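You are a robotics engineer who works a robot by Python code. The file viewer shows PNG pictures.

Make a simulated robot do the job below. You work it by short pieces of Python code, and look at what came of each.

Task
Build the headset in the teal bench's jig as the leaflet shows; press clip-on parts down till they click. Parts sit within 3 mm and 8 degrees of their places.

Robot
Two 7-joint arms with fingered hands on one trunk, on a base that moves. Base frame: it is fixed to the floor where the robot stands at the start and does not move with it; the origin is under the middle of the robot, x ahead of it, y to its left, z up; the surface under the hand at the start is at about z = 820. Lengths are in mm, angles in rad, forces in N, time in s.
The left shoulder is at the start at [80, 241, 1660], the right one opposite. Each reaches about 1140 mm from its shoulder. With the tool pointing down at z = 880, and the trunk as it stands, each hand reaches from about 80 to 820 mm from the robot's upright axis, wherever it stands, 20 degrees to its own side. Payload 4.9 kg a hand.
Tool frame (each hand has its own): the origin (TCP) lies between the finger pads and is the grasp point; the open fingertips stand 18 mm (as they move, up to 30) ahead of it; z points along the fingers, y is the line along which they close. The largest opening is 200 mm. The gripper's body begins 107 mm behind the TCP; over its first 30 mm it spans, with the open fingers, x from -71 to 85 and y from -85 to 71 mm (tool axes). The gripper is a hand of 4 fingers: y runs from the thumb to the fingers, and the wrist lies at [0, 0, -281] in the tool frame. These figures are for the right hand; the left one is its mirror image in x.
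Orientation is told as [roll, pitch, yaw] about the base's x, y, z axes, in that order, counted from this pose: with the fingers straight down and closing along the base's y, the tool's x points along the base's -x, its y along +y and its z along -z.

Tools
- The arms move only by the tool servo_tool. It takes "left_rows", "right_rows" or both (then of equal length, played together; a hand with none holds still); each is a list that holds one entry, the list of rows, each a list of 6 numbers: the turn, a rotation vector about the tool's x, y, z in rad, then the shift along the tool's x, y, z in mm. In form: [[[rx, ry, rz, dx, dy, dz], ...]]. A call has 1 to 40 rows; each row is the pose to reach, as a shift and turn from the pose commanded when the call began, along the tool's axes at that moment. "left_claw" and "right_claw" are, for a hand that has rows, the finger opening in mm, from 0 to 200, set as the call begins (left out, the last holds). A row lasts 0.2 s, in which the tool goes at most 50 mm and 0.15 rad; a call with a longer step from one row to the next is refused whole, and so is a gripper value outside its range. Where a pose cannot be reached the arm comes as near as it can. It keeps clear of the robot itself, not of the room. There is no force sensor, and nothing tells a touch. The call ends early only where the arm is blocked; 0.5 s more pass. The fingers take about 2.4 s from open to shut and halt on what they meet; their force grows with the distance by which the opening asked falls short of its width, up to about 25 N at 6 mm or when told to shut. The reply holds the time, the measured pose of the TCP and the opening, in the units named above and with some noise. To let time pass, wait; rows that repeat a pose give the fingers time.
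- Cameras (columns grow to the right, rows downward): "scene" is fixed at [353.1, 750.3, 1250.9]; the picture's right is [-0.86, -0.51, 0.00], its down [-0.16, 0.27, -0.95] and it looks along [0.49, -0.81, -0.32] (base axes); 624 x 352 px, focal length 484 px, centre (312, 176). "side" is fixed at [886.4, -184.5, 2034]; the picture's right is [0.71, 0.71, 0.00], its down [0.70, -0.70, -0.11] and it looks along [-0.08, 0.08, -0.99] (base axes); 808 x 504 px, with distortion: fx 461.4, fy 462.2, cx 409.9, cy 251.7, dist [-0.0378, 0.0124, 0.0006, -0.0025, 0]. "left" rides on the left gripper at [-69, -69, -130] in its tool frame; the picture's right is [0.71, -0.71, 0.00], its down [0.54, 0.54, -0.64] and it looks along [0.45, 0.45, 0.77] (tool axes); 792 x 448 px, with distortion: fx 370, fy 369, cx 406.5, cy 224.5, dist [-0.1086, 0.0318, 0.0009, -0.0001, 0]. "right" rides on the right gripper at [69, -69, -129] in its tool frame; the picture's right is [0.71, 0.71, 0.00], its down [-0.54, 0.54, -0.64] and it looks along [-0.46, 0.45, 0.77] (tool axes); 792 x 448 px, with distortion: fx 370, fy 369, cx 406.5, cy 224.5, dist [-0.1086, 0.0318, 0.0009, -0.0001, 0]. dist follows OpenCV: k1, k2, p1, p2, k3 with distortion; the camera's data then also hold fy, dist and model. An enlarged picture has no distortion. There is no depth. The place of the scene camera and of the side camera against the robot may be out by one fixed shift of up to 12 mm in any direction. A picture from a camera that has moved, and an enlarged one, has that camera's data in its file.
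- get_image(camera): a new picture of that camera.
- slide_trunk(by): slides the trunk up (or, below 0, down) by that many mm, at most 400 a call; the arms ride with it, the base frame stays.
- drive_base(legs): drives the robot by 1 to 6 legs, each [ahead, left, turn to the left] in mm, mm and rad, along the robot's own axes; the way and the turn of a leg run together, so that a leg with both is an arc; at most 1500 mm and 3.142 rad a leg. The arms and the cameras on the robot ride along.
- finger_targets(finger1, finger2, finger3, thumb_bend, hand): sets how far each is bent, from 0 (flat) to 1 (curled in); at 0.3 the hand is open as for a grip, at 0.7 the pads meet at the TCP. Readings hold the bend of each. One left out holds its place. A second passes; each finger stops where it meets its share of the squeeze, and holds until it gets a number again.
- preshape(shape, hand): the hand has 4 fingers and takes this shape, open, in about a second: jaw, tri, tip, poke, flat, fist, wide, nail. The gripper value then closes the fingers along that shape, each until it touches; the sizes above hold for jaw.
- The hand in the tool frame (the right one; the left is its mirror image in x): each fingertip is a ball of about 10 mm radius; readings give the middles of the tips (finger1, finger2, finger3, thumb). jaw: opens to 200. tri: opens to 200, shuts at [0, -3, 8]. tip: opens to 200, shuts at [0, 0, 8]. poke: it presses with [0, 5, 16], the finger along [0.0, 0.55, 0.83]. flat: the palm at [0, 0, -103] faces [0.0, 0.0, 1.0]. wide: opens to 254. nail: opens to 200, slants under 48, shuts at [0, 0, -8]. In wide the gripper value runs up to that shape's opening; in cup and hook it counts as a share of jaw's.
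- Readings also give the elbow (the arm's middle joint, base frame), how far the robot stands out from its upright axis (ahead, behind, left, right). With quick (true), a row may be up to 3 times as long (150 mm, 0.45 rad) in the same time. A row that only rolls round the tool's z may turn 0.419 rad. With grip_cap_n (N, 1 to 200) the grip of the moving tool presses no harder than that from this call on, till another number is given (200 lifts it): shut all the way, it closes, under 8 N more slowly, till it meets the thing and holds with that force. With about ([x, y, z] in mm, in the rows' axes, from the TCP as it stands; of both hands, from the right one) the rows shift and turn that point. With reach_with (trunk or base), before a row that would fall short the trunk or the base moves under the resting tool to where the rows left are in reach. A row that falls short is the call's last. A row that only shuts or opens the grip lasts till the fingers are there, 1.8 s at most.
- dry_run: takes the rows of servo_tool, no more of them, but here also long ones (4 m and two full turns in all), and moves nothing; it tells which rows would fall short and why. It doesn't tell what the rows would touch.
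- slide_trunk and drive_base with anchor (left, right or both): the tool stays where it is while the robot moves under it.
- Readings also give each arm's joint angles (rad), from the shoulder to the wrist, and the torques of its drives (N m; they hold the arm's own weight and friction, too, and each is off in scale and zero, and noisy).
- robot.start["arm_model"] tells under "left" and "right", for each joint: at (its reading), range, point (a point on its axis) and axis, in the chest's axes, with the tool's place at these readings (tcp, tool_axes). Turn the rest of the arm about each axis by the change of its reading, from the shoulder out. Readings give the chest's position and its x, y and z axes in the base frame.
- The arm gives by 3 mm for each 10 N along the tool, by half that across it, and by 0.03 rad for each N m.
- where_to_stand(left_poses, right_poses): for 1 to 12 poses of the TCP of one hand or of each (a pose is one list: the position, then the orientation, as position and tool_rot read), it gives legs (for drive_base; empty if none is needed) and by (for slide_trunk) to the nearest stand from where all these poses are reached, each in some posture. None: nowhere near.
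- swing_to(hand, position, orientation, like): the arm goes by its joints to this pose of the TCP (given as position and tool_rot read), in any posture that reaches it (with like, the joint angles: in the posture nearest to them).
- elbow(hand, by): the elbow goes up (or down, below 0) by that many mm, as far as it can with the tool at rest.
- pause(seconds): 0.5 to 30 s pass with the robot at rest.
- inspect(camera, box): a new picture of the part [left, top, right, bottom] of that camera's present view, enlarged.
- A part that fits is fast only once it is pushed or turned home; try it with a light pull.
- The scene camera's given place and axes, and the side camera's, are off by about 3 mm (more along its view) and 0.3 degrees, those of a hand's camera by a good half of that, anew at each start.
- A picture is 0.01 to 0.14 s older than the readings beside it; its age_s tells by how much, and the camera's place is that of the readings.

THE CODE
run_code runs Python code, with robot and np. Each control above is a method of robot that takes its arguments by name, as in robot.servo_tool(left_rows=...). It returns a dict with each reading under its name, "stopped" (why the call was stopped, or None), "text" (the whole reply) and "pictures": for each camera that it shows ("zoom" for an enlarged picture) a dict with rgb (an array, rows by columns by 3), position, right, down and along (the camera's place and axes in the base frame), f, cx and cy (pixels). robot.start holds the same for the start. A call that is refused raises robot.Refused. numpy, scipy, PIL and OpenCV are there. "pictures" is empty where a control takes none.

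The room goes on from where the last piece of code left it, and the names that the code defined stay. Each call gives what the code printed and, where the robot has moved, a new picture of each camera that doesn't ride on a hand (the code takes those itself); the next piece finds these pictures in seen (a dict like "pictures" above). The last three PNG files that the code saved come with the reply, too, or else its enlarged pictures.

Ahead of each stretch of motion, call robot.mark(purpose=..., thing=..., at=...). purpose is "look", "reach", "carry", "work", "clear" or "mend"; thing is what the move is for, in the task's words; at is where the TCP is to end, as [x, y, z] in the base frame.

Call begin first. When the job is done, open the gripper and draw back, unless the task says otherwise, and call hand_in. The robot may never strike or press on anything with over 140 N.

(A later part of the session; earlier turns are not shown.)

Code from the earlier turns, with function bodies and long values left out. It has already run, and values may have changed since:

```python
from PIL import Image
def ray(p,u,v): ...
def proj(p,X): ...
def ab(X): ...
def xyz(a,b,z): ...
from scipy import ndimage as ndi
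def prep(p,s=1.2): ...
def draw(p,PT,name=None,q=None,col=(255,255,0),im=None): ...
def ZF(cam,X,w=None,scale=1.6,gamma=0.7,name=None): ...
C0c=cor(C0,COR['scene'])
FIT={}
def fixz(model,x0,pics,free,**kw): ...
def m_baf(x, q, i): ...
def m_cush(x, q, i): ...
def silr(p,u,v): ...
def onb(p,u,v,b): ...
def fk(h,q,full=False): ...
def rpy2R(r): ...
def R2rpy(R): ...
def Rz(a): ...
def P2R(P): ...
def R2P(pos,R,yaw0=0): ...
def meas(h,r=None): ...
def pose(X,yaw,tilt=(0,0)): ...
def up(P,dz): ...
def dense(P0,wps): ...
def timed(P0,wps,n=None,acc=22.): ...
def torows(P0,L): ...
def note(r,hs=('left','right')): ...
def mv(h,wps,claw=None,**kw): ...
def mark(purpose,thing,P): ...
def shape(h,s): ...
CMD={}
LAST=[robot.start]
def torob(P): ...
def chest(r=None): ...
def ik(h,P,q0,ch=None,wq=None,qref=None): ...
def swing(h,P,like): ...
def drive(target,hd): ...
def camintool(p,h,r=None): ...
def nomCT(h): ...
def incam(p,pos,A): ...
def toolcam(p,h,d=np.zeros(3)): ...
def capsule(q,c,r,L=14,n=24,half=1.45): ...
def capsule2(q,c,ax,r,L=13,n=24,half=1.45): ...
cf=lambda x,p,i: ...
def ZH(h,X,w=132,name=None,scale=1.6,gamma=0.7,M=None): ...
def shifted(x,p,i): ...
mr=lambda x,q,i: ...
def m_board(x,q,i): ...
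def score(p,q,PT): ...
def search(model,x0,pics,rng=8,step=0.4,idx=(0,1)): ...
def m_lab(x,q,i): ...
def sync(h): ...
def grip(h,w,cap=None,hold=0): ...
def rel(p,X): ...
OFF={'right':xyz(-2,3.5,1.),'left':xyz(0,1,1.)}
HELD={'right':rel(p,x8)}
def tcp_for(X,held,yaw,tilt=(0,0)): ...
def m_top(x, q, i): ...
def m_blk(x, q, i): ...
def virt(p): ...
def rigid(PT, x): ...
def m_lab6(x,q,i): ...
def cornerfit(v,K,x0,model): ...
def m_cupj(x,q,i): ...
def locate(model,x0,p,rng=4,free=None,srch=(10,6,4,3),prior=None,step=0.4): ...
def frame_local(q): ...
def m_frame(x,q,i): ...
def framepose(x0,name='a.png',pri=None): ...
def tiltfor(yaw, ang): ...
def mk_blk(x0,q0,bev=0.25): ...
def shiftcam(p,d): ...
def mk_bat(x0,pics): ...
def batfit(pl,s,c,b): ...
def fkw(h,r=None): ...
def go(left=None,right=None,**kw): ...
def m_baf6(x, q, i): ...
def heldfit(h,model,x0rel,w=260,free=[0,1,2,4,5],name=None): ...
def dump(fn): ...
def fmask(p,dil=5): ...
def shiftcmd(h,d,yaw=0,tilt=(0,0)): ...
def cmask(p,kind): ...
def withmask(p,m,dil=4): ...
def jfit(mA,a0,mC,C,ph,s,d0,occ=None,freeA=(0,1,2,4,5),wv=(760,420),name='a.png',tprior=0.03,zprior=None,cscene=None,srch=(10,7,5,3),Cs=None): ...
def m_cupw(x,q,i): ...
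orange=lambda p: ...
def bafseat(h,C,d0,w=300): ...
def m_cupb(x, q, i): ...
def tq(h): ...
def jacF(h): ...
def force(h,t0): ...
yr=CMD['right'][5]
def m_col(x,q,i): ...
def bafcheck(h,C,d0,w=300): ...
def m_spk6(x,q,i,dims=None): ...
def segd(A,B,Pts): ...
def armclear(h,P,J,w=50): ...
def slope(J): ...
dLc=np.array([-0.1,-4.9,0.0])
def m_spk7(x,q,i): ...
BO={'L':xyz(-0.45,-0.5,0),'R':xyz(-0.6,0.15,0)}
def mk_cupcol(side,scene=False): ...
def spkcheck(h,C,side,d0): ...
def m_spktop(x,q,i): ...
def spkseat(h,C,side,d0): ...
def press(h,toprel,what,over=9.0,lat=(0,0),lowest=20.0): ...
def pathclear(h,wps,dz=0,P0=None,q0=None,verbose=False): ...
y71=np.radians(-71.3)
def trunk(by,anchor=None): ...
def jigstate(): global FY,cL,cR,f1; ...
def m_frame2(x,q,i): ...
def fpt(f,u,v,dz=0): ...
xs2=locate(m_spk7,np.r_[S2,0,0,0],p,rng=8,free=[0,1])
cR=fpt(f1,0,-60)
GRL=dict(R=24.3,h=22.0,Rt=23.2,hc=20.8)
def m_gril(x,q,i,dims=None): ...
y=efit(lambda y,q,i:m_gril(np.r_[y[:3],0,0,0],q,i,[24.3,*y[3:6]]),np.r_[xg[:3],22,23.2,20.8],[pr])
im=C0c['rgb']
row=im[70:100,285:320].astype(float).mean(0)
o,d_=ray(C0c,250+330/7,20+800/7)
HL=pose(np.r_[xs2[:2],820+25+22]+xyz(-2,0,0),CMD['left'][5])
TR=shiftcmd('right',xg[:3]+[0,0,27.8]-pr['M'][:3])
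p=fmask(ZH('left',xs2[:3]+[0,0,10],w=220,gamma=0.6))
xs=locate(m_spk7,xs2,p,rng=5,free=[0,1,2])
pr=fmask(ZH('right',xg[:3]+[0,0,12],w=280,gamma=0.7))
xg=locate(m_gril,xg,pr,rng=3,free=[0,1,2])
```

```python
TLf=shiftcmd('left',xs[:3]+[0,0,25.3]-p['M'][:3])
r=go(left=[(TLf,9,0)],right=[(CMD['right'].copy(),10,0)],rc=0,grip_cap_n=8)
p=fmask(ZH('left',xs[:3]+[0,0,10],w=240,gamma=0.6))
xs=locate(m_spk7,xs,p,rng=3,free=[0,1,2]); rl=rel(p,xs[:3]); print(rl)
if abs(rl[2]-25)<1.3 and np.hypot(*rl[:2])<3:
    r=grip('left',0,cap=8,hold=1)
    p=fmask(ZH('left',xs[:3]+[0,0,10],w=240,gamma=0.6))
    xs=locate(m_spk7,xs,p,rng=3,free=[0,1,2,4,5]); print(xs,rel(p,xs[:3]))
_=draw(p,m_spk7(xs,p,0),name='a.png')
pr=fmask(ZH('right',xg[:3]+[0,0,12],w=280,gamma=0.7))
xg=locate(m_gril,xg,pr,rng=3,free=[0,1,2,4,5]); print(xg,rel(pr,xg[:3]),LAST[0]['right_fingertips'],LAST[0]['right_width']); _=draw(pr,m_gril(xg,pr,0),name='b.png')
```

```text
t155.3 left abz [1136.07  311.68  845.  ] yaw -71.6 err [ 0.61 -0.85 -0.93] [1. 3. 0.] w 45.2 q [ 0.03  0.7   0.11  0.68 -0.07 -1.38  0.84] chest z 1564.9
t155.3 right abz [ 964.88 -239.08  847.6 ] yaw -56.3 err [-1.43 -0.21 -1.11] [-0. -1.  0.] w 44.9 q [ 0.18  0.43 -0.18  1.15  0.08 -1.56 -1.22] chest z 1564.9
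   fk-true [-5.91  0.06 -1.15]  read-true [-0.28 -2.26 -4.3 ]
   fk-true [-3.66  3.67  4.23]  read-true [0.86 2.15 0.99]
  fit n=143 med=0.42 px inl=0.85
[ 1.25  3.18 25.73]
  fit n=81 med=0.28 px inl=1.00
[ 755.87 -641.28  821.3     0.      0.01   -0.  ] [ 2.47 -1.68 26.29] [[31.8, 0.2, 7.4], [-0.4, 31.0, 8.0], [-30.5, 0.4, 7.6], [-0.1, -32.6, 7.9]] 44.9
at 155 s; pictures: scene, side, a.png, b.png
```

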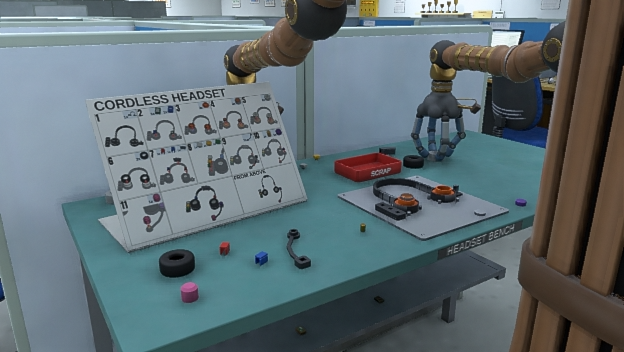

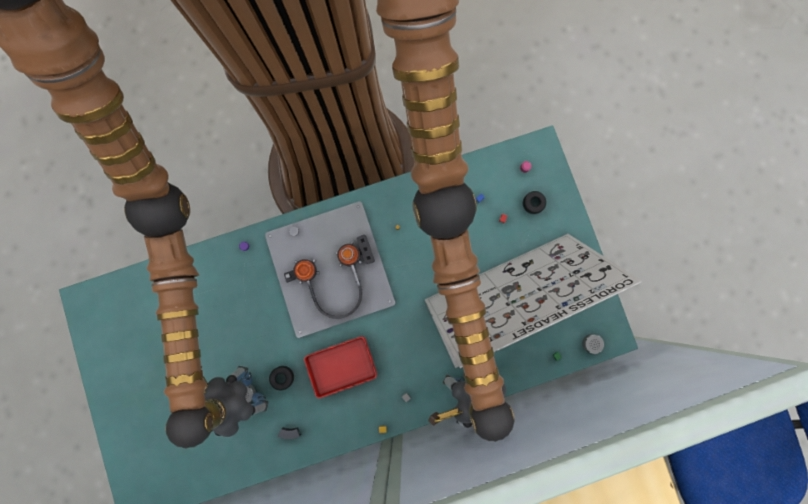

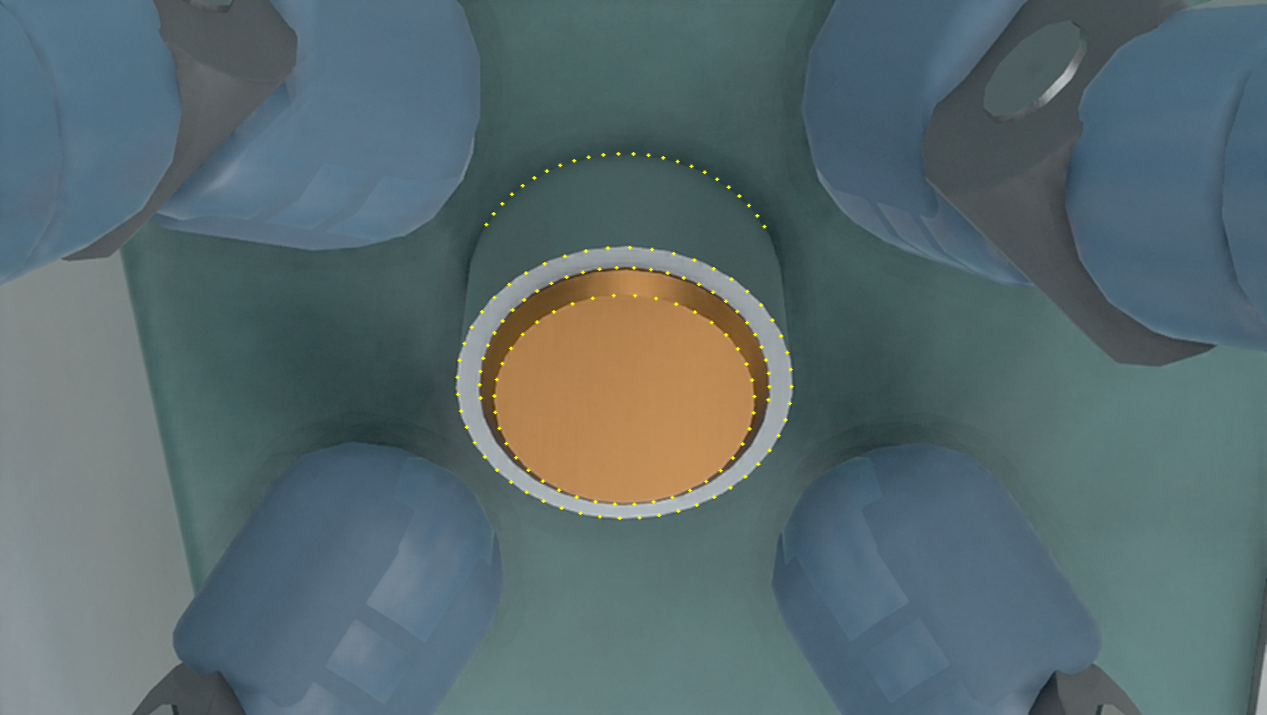

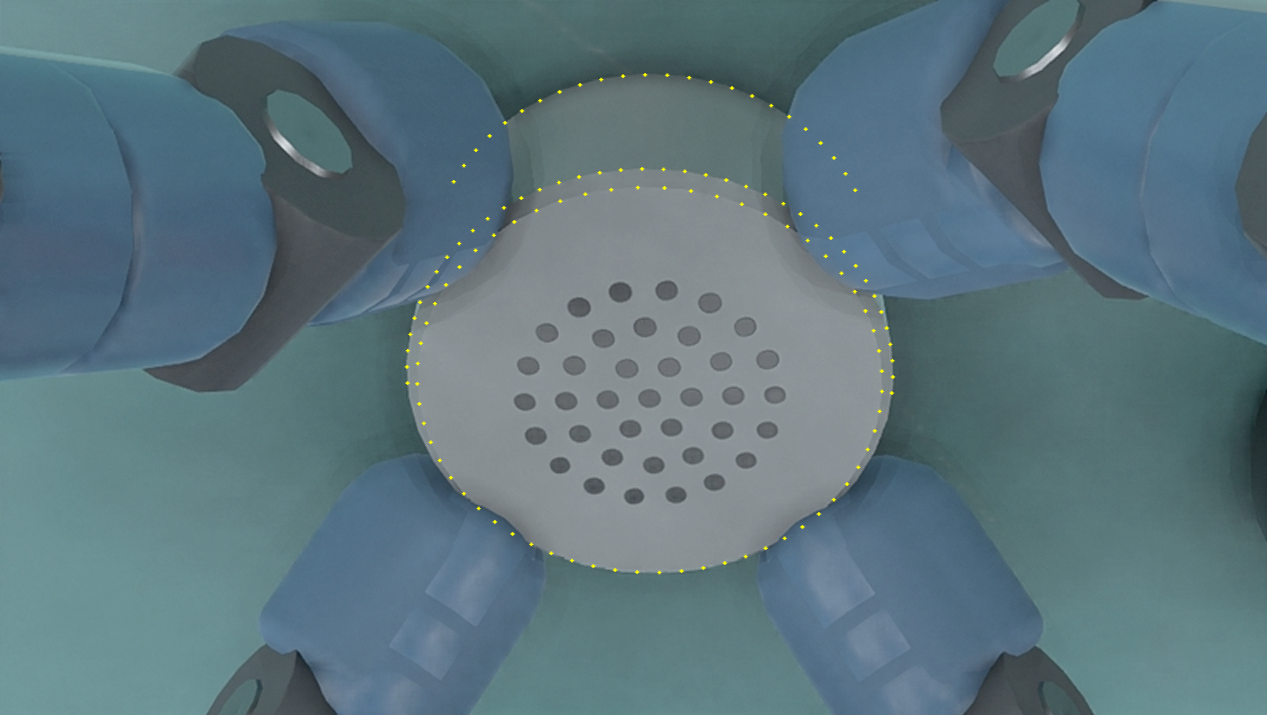

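```python
HELD['right']=rel(pr,xg[:3])
TLf=shiftcmd('left',P2R(CMD['left'])@np.array([0.5,1.8,0.8]))
r=mv('left',[(TLf,4,0)],claw=0,grip_cap_n=8,hold=4)
print(r['left_fingertips'])
p=fmask(ZH('left',xs[:3]+[0,0,10],w=240,gamma=0.6))
xs=locate(m_spk7,xs,p,rng=3,free=[0,1,2,4,5]); print(xs,rel(p,xs[:3])); _=draw(p,m_spk7(xs,p,0),name='a.png')
```

```text
t156.8 left abz [1136.44  313.87  844.8 ] yaw -71.6 err [ 0.36 -0.09 -0.33] [1. 3. 0.] w 25.7 q [ 0.03  0.71  0.11  0.67 -0.07 -1.37  0.84] chest z 1564.8
   fk-true [-5.39 -1.68 -1.08]  read-true [-0.84 -1.7  -3.7 ]
[[-22.6, 0.1, 7.3], [-0.5, 21.8, 8.4], [21.4, -0.2, 7.5], [0.1, -21.3, 7.8]]
  fit n=91 med=0.39 px inl=0.93
[1158.05 -223.73  820.27    0.      0.     -0.  ] [-0.85  0.15 24.53]
at 157 s; pictures: scene, side, a.png
```

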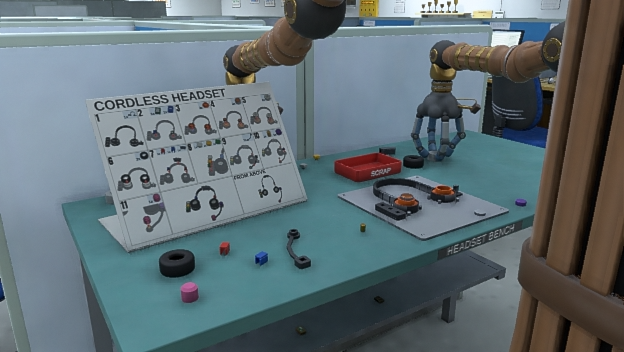

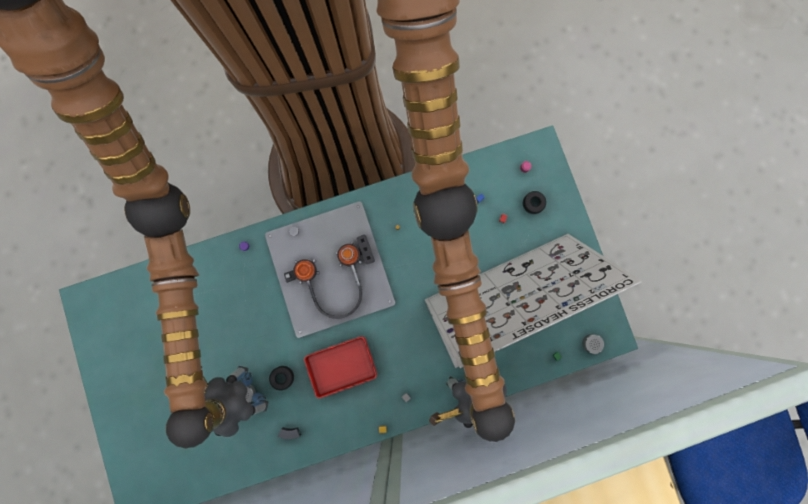

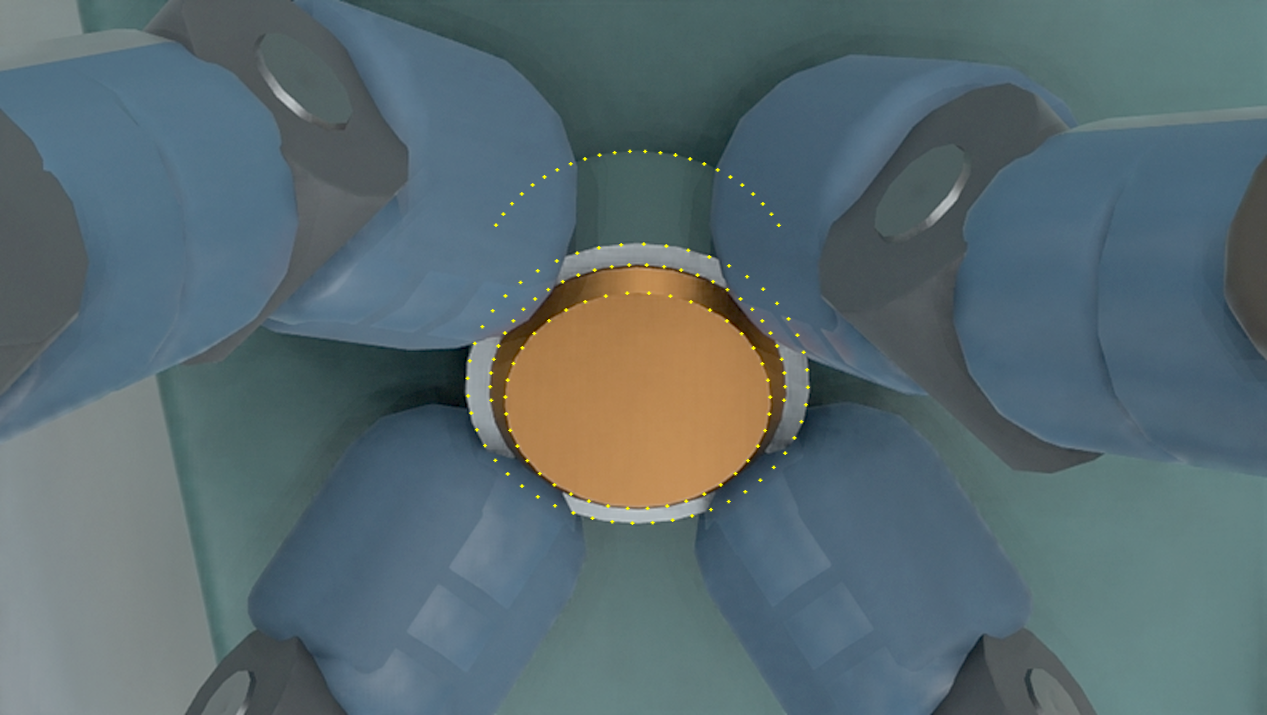

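```python
HELD['left']=np.array([-0.85,0.15,24.6])
y106=np.radians(-108)
HL=tcp_for(np.r_[cR[:2]+BO['R'][:2]-dLc[:2],857.5],HELD['left'],y106)
C_=CMD['left']
LW=[(up(C_,15),8,5),(pose(xyz(1128,305,890),C_[5]),25,20),(pose(xyz(1110,125,905),C_[5]),42,80),(up(HL,25),47,22),(HL,12,0)]
WAIT=pose(xyz(800,-275,895),yr)
RW=[(up(CMD['right'],15),8,5),(up(CMD['right'],45),25,25),(WAIT,35,0)]
pathclear('left',LW); go(left=LW,right=RW,dry=True)
mark('carry','second speaker into the right collar',HL)
r=go(left=LW,right=RW,stretch=False)
e,d=spkcheck('left',cR,'R',dLc)
```

```text
18 rows {'fore': 26, 'wrist': 74, 'neck': 50, 'hand': 32, 'cam': 120, 'wall_hand': 11, 'wall_cam': 62, '-err': -0.0} q [-0.58  0.06 -0.18  1.72  0.01 -1.77  1.07]
18 rows; every row is in reach
left fingertips at the last pose, as now bent (base frame): [[631.0, -337.0, 874.0], [658.0, -323.0, 874.0], [644.0, -295.0, 874.0], [617.0, -309.0, 874.0]]
right fingertips at the last pose, as now bent (base frame): [[576.0, -575.0, 887.0], [619.0, -585.0, 887.0], [611.0, -628.0, 887.0], [567.0, -620.0, 887.0]]
t161.6 left abz [712.19  -1.2  883.3 ] yaw -107.8 err [ 0.35 -2.7   1.2 ] [1. 1. 3.] w 25.8 q [-0.59  0.05 -0.17  1.72  0.01 -1.77  1.07] chest z 1566.0
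t161.6 right abz [ 799.22 -276.58  896.7 ] yaw -56.3 err [-1.4  -1.07  1.7 ] [ 1. -3.  0.] w 44.9 q [ 0.34  0.08 -0.13  1.72  0.01 -1.8  -1.41] chest z 1566.0
   fk-true [-4.03 -1.46 -0.69]  read-true [ 0.31 -4.04 -2.16]
   fk-true [-2.13  1.63  6.86]  read-true [1.27 1.4  3.8 ]
  fit n=88 med=0.28 px inl=0.97
  fit n=199 med=0.52 px inl=0.94
scene shift [-0.35  0.24  0.  ]
  fit n=242 med=0.53 px inl=0.84
part-target abz [-0.25 -1.92 15.26] yaw/tilt deg [ 0.   -0.24 -0.76] camshift [-1.01 -3.84  0.57] rel [-1.16  0.04 24.55]
to collar mouth [ 0.15 -2.02  7.31]
at 162 s; pictures: scene, side, a.png
```

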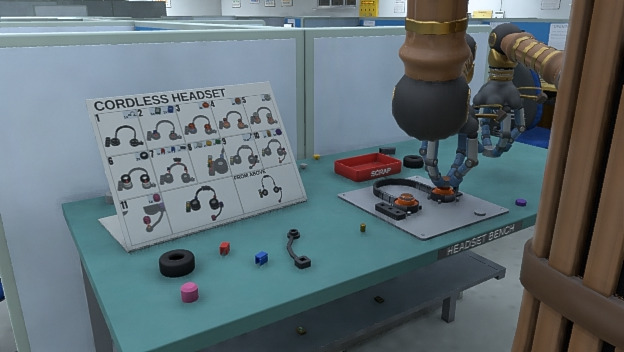

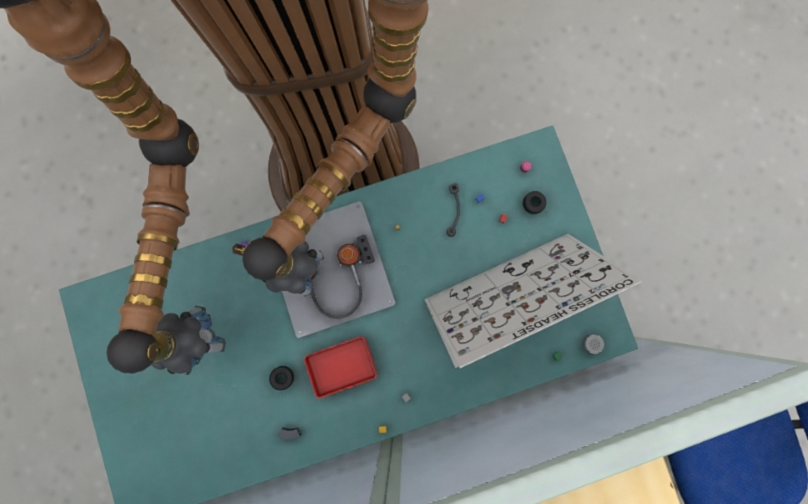

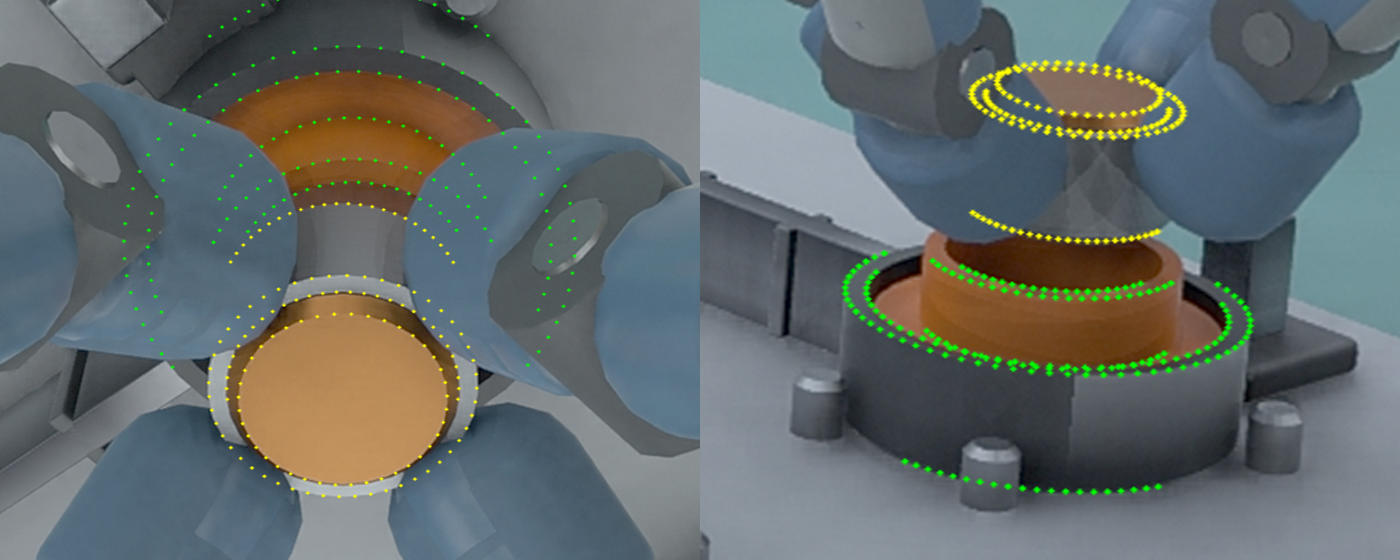

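```python
HELD['left']=np.array([-1.15,0.05,24.55])
r=mv('left',[(shiftcmd('left',-e+[0,0,2.0]+xyz(0,-0.4,0)),4,0)])
e,d=spkcheck('left',cR,'R',d)
```

```text
t162.5 left abz [712.07   1.75 876.7 ] yaw -107.8 err [ 0.96 -1.52 -0.09] [3. 0. 3.] w 25.8 q [-0.59  0.05 -0.17  1.71  0.01 -1.76  1.07] chest z 1566.0
   fk-true [-3.24 -1.21 -0.87]  read-true [ 0.34 -2.71 -3.46]
  fit n=90 med=0.31 px inl=0.97
  fit n=183 med=0.54 px inl=0.91
scene shift [-0.33  0.2   0.  ]
  fit n=236 med=0.54 px inl=0.86
part-target abz [ 0.48 -0.11  9.45] yaw/tilt deg [ 0.   -0.22 -0.78] camshift [-0.67 -5.22  1.21] rel [-1.26 -0.02 24.38]
to collar mouth [ 0.88 -0.21  1.5 ]
at 162 s; pictures: scene, side, a.png
```

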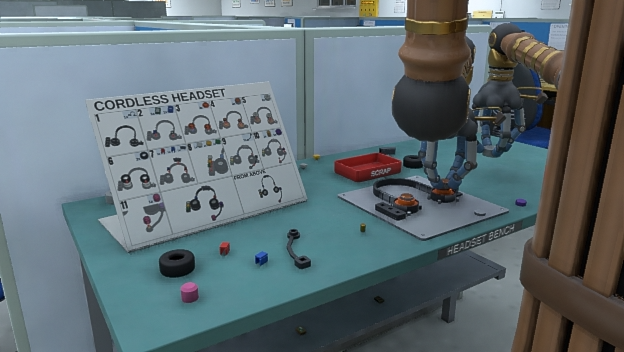

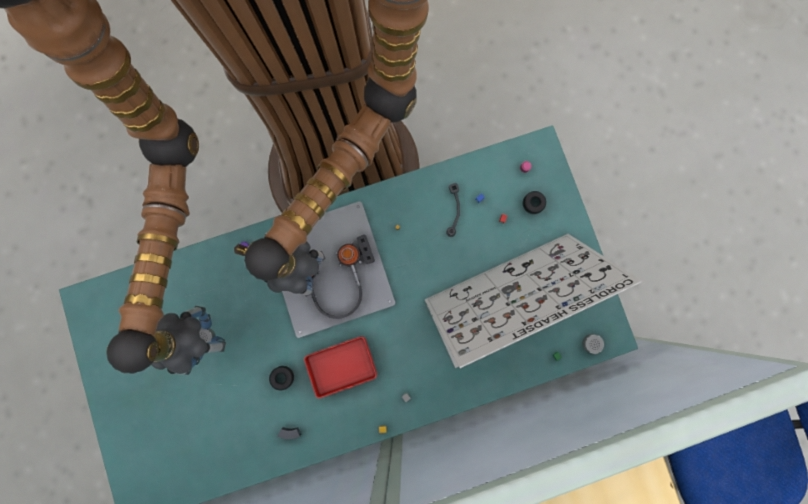

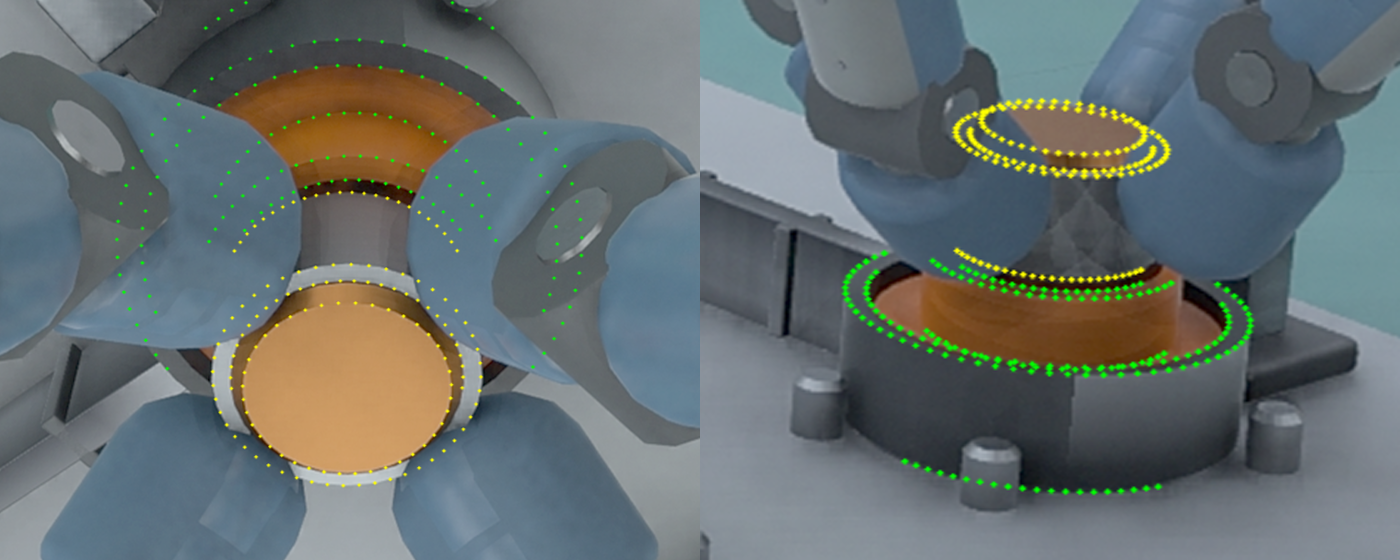

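```python
t0=tq('left')
Pa=shiftcmd('left',xyz(-0.8,0.15,-0.6))
r=mv('left',[(Pa,1.0,0),(up(Pa,-4.4),2.5,0)])
print(force('left',t0))
e,d=spkcheck('left',cR,'R',d)
```

```text
t163.5 left abz [711.53   1.93 872.9 ] yaw -107.8 err [ 1.21 -1.61  1.11] [ 1. -1.  3.] w 25.7 q [-0.59  0.05 -0.17  1.7   0.01 -1.75  1.07] chest z 1566.0
   fk-true [-2.86 -3.06 -0.88]  read-true [ 0.6  -2.68 -2.26]
(np.float64(0.7005550418336716), array([-0.7 , -1.26,  0.03]))
  fit n=83 med=0.26 px inl=0.92
  fit n=152 med=0.61 px inl=0.89
scene shift [-0.38  0.16  0.  ]
  fit n=198 med=0.61 px inl=0.74
part-target abz [-1.88  1.19  4.58] yaw/tilt deg [ 0.   -0.09 -0.68] camshift [-1.46 -3.45 -0.22] rel [-1.27 -0.42 24.02]
to collar mouth [-1.48  1.09 -3.37]
at 163 s; pictures: scene, side, a.png
```

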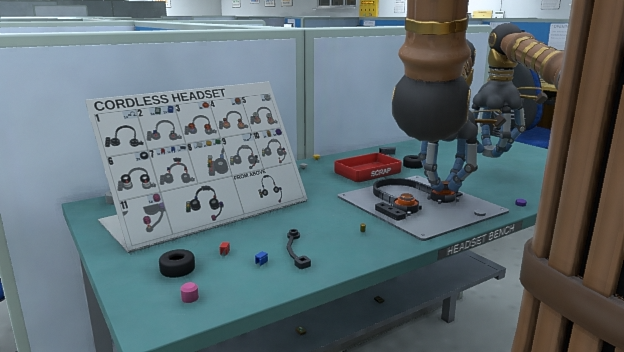

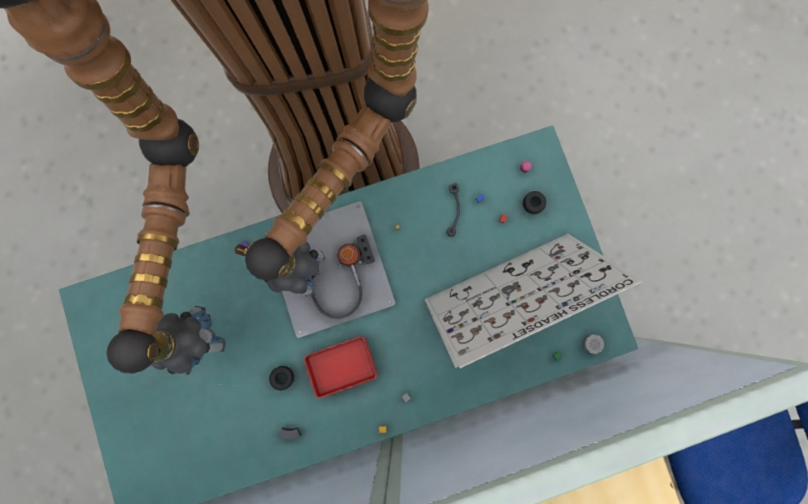

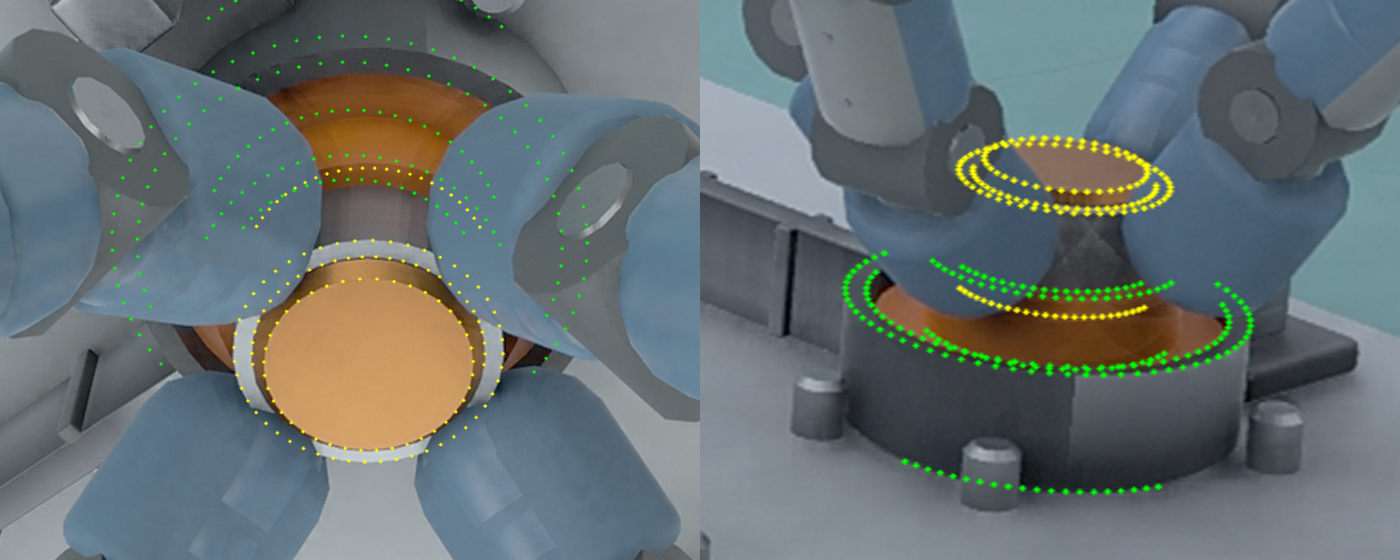

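```python
r=mv('left',[(up(CMD['left'],-2.8),3,0)])
print(force('left',t0))
mark('clear','second speaker',CMD['left'])
r=grip('left',38,cap=200)
def bestshift(mC,C,ph,d0,rng=3.0,step=0.5):
    """coarse search for the hand camera's shift, on edge strength at visible model points"""
    F=prep(ph); best=None
    g=np.sqrt(sum(ndi.sobel(F[...,k],ax)**2 for k in range(3) for ax in (0,1))); g=np.sqrt(ndi.gaussian_filter(g,1.5))
    if '_mask' in ph: g=np.where(ph['_mask'],g,np.median(g))
    Pm=mC(C,shiftcam(ph,d0),0)[0]
    for dx in np.arange(-rng,rng+.01,step):
        for dy in np.arange(-rng,rng+.01,step):
            d=d0+[dx,dy,0]; uv=proj(ph,Pm-d)
            sc=ndi.map_coordinates(g,[uv[:,1]-.5,uv[:,0]-.5],order=1,mode='nearest').mean()
            if best is None or sc>best[0]: best=(sc,d)
    return best[1]
def spkseat(h,C,side,d0):
    X=C+BO[side]+[0,0,-2.0]
    p=fmask(ZH(h,X-d0+[0,0,12],w=280,gamma=0.55)); s=fmask(ZF('scene',C+[0,0,14],w=104,gamma=0.6),3)
    xs=locate(m_spktop,np.r_[X-d0,0,0,0],p,rng=4,free=[0,1,2])
    d0=bestshift(mk_cupcol(side),C,p,d0)
    a,d=jfit(m_spktop,np.r_[xs[:3]+d0,0,0,0],mk_cupcol(side),C,p,s,d0,cscene=mk_cupcol(side,True),srch=(10,8,5,3))
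    e=a[:3]-X; print('to seat',ab(e)); return a,d,rel(p,a[:3]-d)
a,d,rl=spkseat('left',cR,'R',np.array([-0.7,-5.0,0.5]))
```

```text
t163.9 left abz [710.81   1.58 869.5 ] yaw -107.8 err [ 0.41 -1.61  0.51] [ 1. -1.  3.] w 25.9 q [-0.59  0.05 -0.17  1.7   0.01 -1.74  1.07] chest z 1566.0
   fk-true [-4.68 -2.44 -1.47]  read-true [-0.12 -3.04 -2.86]
(np.float64(-0.14514197766980028), array([-1.05, -0.3 , -0.22]))
t165.0 left abz [709.96   1.94 868.5 ] yaw -107.8 err [-0.19 -0.91 -0.49] [1. 1. 3.] w 37.0 q [-0.59  0.04 -0.17  1.7   0.01 -1.74  1.07] chest z 1566.0
   fk-true [-4.32 -1.87 -1.58]  read-true [-0.96 -2.68 -3.86]
[[-28.8, -0.7, 8.1], [0.0, 28.8, 7.8], [27.8, -0.9, 8.5], [0.0, -27.7, 8.4]]
  fit n=118 med=0.29 px inl=0.97
  fit n=109 med=0.61 px inl=0.83
scene shift [-0.03  0.16  0.  ]
  fit n=255 med=0.51 px inl=0.78
part-target abz [-2.72 -2.97 -2.17] yaw/tilt deg [ 0.    0.02 -0.08] camshift [-2.61 -7.41  0.18] rel [-1.38 -0.38 26.78]
to seat [-2.32 -3.07 -0.17]
at 165 s; pictures: scene, side, a.png
```

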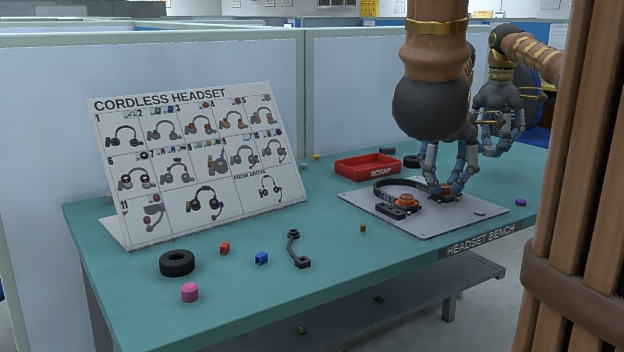

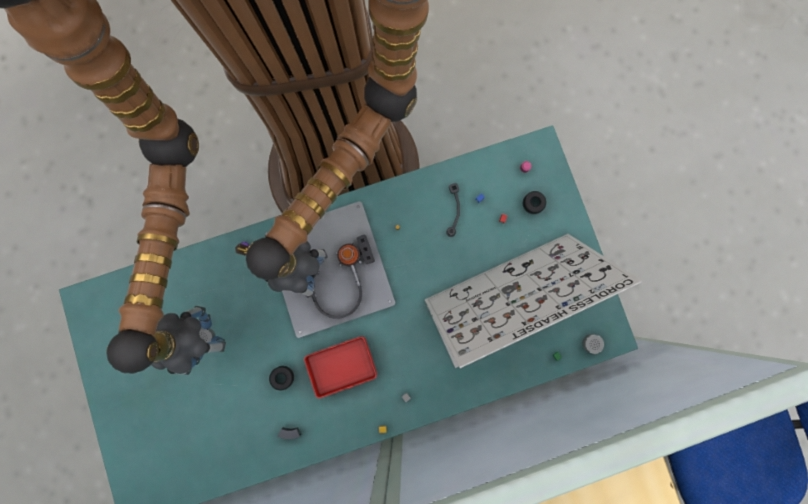

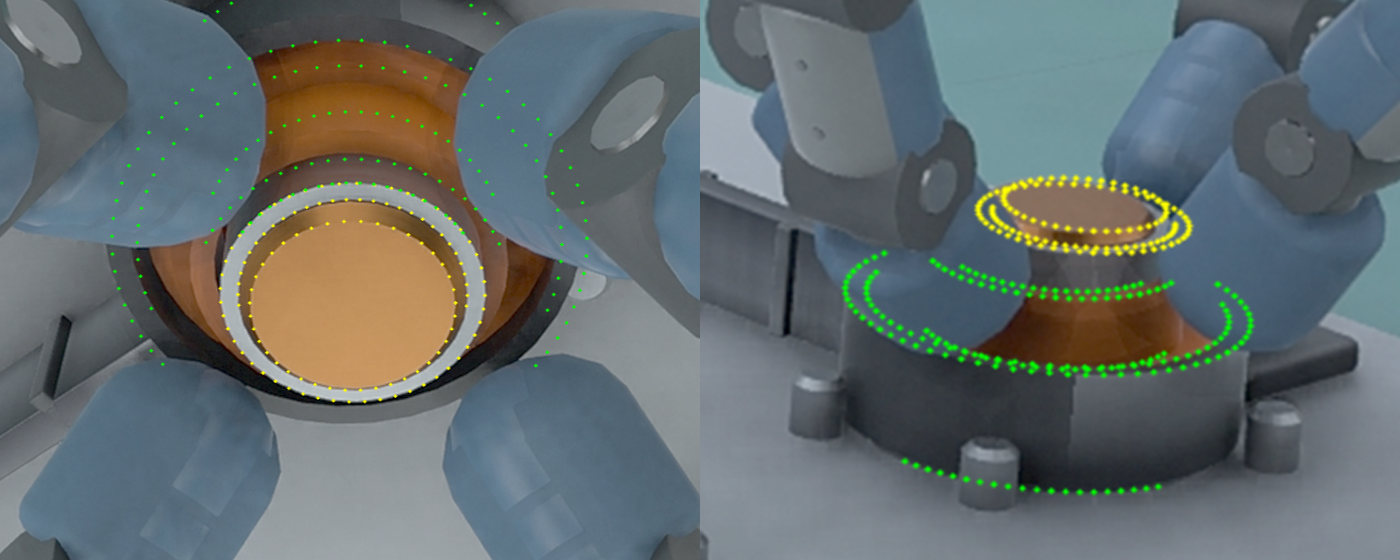

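```python
t0=press('left',8.7,'second speaker',over=10,lat=(-1.2,-0.3),lowest=22.5)
s=ZF('scene',cR+[0,0,14],w=104,gamma=0.6,name='b.png')
G1=np.r_[FIT['gril1'][:2]+OFF['left'][:2],820]; print(ab(G1))
P1=up(CMD['left'],30)
for dz in (0,-25,-45):
    LW=[(pose(xyz(790,30,915),np.radians(-100)),40,40),(pose(xyz(1122,120,905),y71),47,100),(pose(xyz(1122,560,900),y71),47,30),(pose(G1+[0,0,27.8+28-dz*0],y71),30,0)]
    q=pathclear('left',LW,P0=P1,dz=dz)
    P=pose(G1+[0,0,27.5],y71); q,e,J=ik('left',P,q,ch=(chest()[0]+[0,0,dz],chest()[1])); print(dz,e,q,armclear('left',P,J))
```

```text
t165.8 left abz [709.02   1.14 885.1 ] yaw -107.8 err [-0.73 -0.16 -1.69] [ 1. -1.  3.] w 37.2 q [-0.59  0.05 -0.17  1.74  0.01 -1.78  1.07] chest z 1566.0
   fk-true [-5.07 -1.93 -1.  ]  read-true [-1.78 -2.25 -5.06]
t167.5 left abz [709.2   1.  884.9] yaw -107.8 err [-0.63 -0.36 -1.89] [ 1. -1.  3.] w 0.0 q [-0.59  0.05 -0.17  1.74  0.01 -1.78  1.07] chest z 1566.0
   fk-true [-5.17 -1.76 -1.41]  read-true [-1.61 -2.38 -5.26]
[[-12.3, -0.6, 9.4], [0.0, 12.6, 9.7], [11.1, 0.5, 10.1], [-0.1, -10.0, 9.7]]
t168.6 left abz [710.54   1.44 881.3 ] yaw -107.7 err [ 0.77 -0.56  8.51] [ 3. -2.  5.] w 0.0 q [-0.59  0.05 -0.17  1.72  0.01 -1.77  1.07] chest z 1566.6
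   fk-true [-4.4  -2.81  7.83]  read-true [-0.26 -1.94  5.14]
dz fk -4.758889676338526 force (np.float64(-19.58032367246328), array([ -1.2 ,  -3.92, -21.7 ])) [[-10.0, 0.2, 9.0], [-0.8, 9.8, 9.4], [9.6, 1.6, 8.4], [-0.2, -7.7, 9.2]]
[1127.86  646.16  820.  ]
23 rows {'fore': 57, 'wrist': 88, 'neck': 49, 'hand': 26, 'cam': 88, 'wall_hand': 19, 'wall_cam': 69, '-err': -3.3} q [ 0.51  0.98  0.13  0.19 -0.12 -1.17  0.41]
0 14.07683967254743 [ 0.5   0.95  0.17  0.19 -0.15 -1.11  0.41] {'fore': 51, 'wrist': 78, 'neck': 73, 'hand': 85, 'cam': 138, 'wall_hand': 19, 'wall_cam': 69}
23 rows {'fore': 50, 'wrist': 88, 'neck': 49, 'hand': 26, 'cam': 88, 'wall_hand': 19, 'wall_cam': 69, '-err': -0.0} q [ 0.49  0.89  0.13  0.45 -0.1  -1.34  0.4 ]
-25 4.553418113809459 [ 0.5   0.98  0.13  0.19 -0.12 -1.16  0.41] {'fore': 49, 'wrist': 88, 'neck': 81, 'hand': 85, 'cam': 138, 'wall_hand': 19, 'wall_cam': 69}
23 rows {'fore': 44, 'wrist': 88, 'neck': 49, 'hand': 26, 'cam': 88, 'wall_hand': 19, 'wall_cam': 69, '-err': -0.0} q [ 0.48  0.85  0.13  0.58 -0.1  -1.42  0.39]
-45 0.0025644381782586882 [ 0.49  0.92  0.13  0.37 -0.11 -1.29  0.4 ] {'fore': 35, 'wrist': 93, 'neck': 85, 'hand': 85, 'cam': 138, 'wall_hand': 19, 'wall_cam': 69}
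at 169 s; pictures: scene, side, b.png
```

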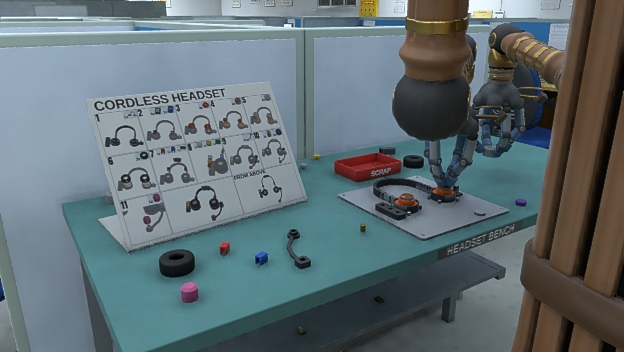

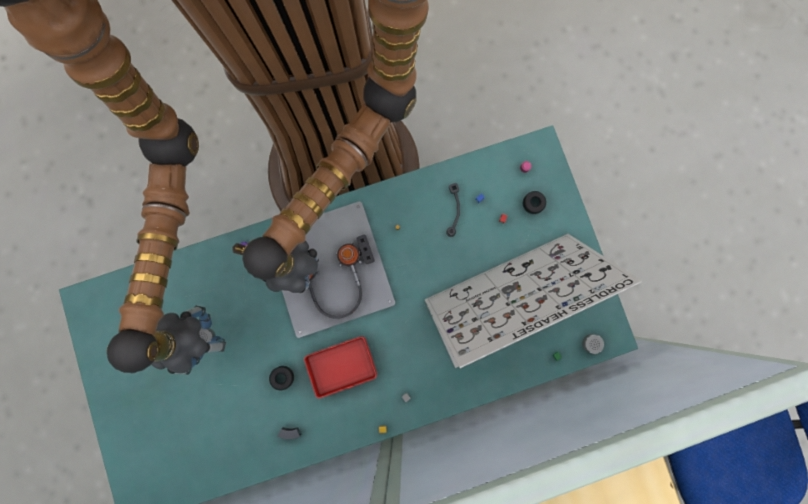

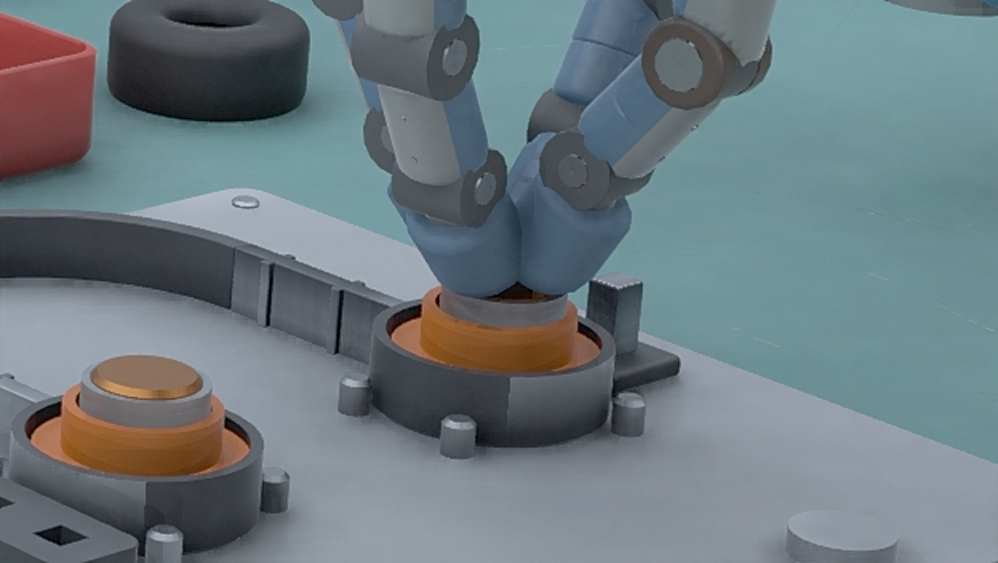

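```python
mark('clear','second speaker',P1)
r=mv('left',[(P1,22,0)])
P=meas('right'); Xw=P[:3]+P2R(P)@HELD['right']
pr=fmask(ZH('right',Xw+[0,0,12],w=280,gamma=0.7)); xg=locate(m_gril,np.r_[Xw,0,0,0],pr,rng=3,free=[0,1,2,4,5]); HELD['right']=rel(pr,xg[:3]); print(HELD['right'],np.degrees(xg[4:]))
dRc=np.array([-0.8,-5.5,-0.8])
HR=tcp_for(np.r_[cR[:2]+BO['R'][:2]-dRc[:2],866+55],HELD['right'],yr)
HL=pose(G1+[0,0,27.8+28+55]+xyz(-2,-2,0),y71)
LW=[(pose(xyz(790,30,915),np.radians(-100)),40,40),(pose(xyz(1124,115,905),y71),47,100),(pose(xyz(1124,400,905),y71),47,60),(HL,40,0)]
RW=[(HR,47,0)]
pathclear('left',LW); go(left=LW,right=RW,dry=True)
mark('reach','far grille; right hand carries its grille to the right cup',up(HL,-55))
r=go(left=LW,right=RW,lc=64)
pl=ZH('left',G1+[0,0,12],w=200,gamma=0.6,name='a.png')
```

```text
t169.6 left abz [707.81   0.42 901.8 ] yaw -107.8 err [-2.13 -0.26 -0.99] [ 1. -1.  3.] w 0.0 q [-0.59  0.05 -0.17  1.77  0.01 -1.82  1.07] chest z 1565.9
   fk-true [-6.84 -1.21 -1.68]  read-true [-2.99 -2.96 -4.36]
  fit n=76 med=0.30 px inl=0.97
[ 2.36 -1.79 26.48] [ 0.14 -0.5 ]
23 rows {'fore': 59, 'wrist': 91, 'neck': 51, 'hand': 27, 'cam': 87, 'wall_hand': 21, 'wall_cam': 71, '-err': -0.0} q [ 0.47  0.81  0.13  0.67 -0.09 -1.48  0.39]
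23 rows; every row is in reach
left fingertips at the last pose, as now bent (base frame): [[1297.0, 69.0, 921.0], [1303.0, 82.0, 921.0], [1292.0, 88.0, 921.0], [1286.0, 76.0, 921.0]]
right fingertips at the last pose, as now bent (base frame): [[621.0, -289.0, 939.0], [665.0, -299.0, 939.0], [656.0, -342.0, 939.0], [612.0, -334.0, 939.0]]
t175.4 left abz [1123.05  642.89  928.9 ] yaw -71.2 err [-3.08  0.12 -1.9 ] [-3.  4.  2.] w 64.3 q [ 0.46  0.77  0.16  0.76 -0.1  -1.53  0.38] chest z 1565.8
t175.4 right abz [713.85   1.52 945.6 ] yaw -56.3 err [-0.33  0.23 -1.88] [-0. -1.  0.] w 46.4 q [ 0.06 -0.15 -0.42  2.08 -0.07 -1.93 -0.87] chest z 1565.8
   fk-true [-9.85 -1.5  -2.09]  read-true [-4.02 -3.04 -5.26]
   fk-true [-4.2   3.02  1.85]  read-true [1.66 3.03 0.22]
at 175 s; pictures: scene, side, a.png
```

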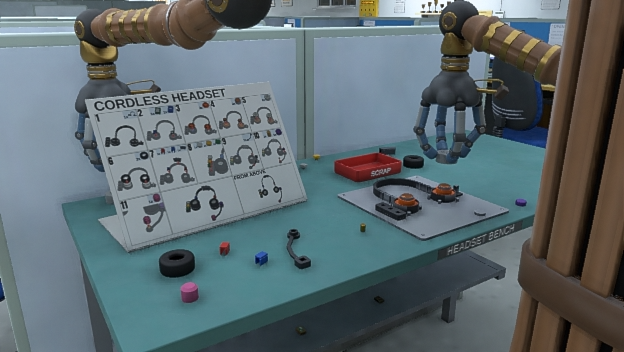

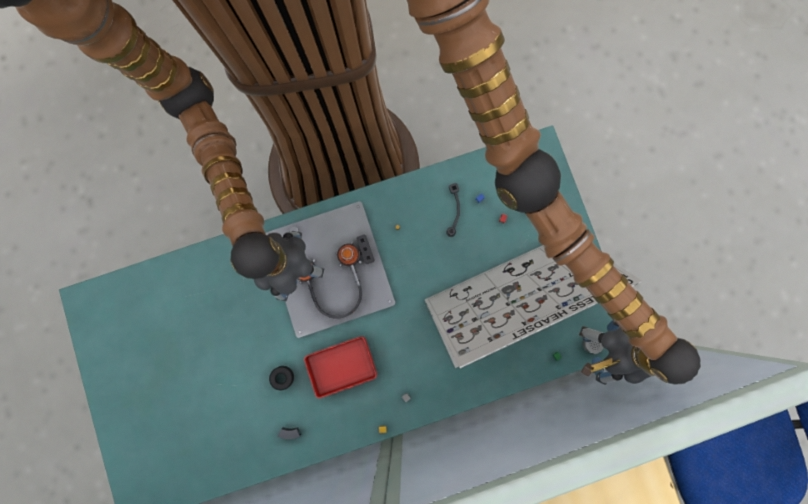

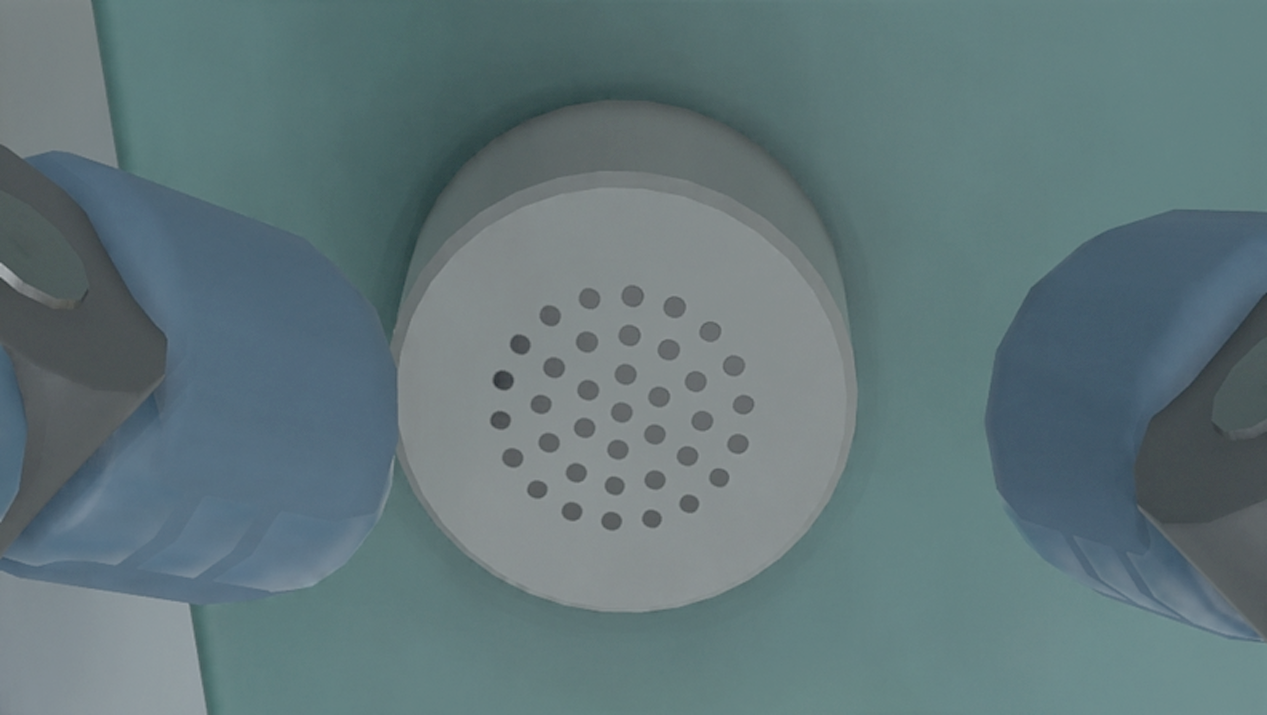

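```python
r=trunk(-54)
pl=fmask(ZH('left',G1+[0,0,12],w=240,gamma=0.6))
xg1=locate(m_gril,np.r_[G1,0,0,0],pl,rng=6,free=[0,1,2]); print(xg1,rel(pl,xg1[:3])); _=draw(pl,m_gril(xg1,pl,0),name='c.png')
P=meas('right'); Xw=P[:3]+P2R(P)@HELD['right']
pr=fmask(ZH('right',Xw+[0,0,0],w=320,gamma=0.6,name='a.png'))
s=fmask(ZF('scene',cR+[0,0,18],w=104,gamma=0.6,name='b.png'),3)
```

```text
t176.7 left abz [1122.73  643.3   875.7 ] yaw -71.3 err [-3.18  0.62 -1.1 ] [-3.  4.  0.] w 64.3 q [ 0.46  0.77  0.15  0.77 -0.1  -1.53  0.38] chest z 1510.9
t176.7 right abz [712.69   0.5  891.4 ] yaw -56.3 err [-1.83 -0.17 -2.08] [-0. -1.  0.] w 46.0 q [ 0.07 -0.15 -0.44  2.08 -0.07 -1.93 -0.87] chest z 1510.9
[-529.0, 311.0]
  fit n=116 med=0.41 px inl=0.89
[1299.67   78.82  821.18    0.      0.      0.  ] [-2.04  8.09 54.49]
at 177 s; pictures: scene, side, c.png, a.png, b.png
```

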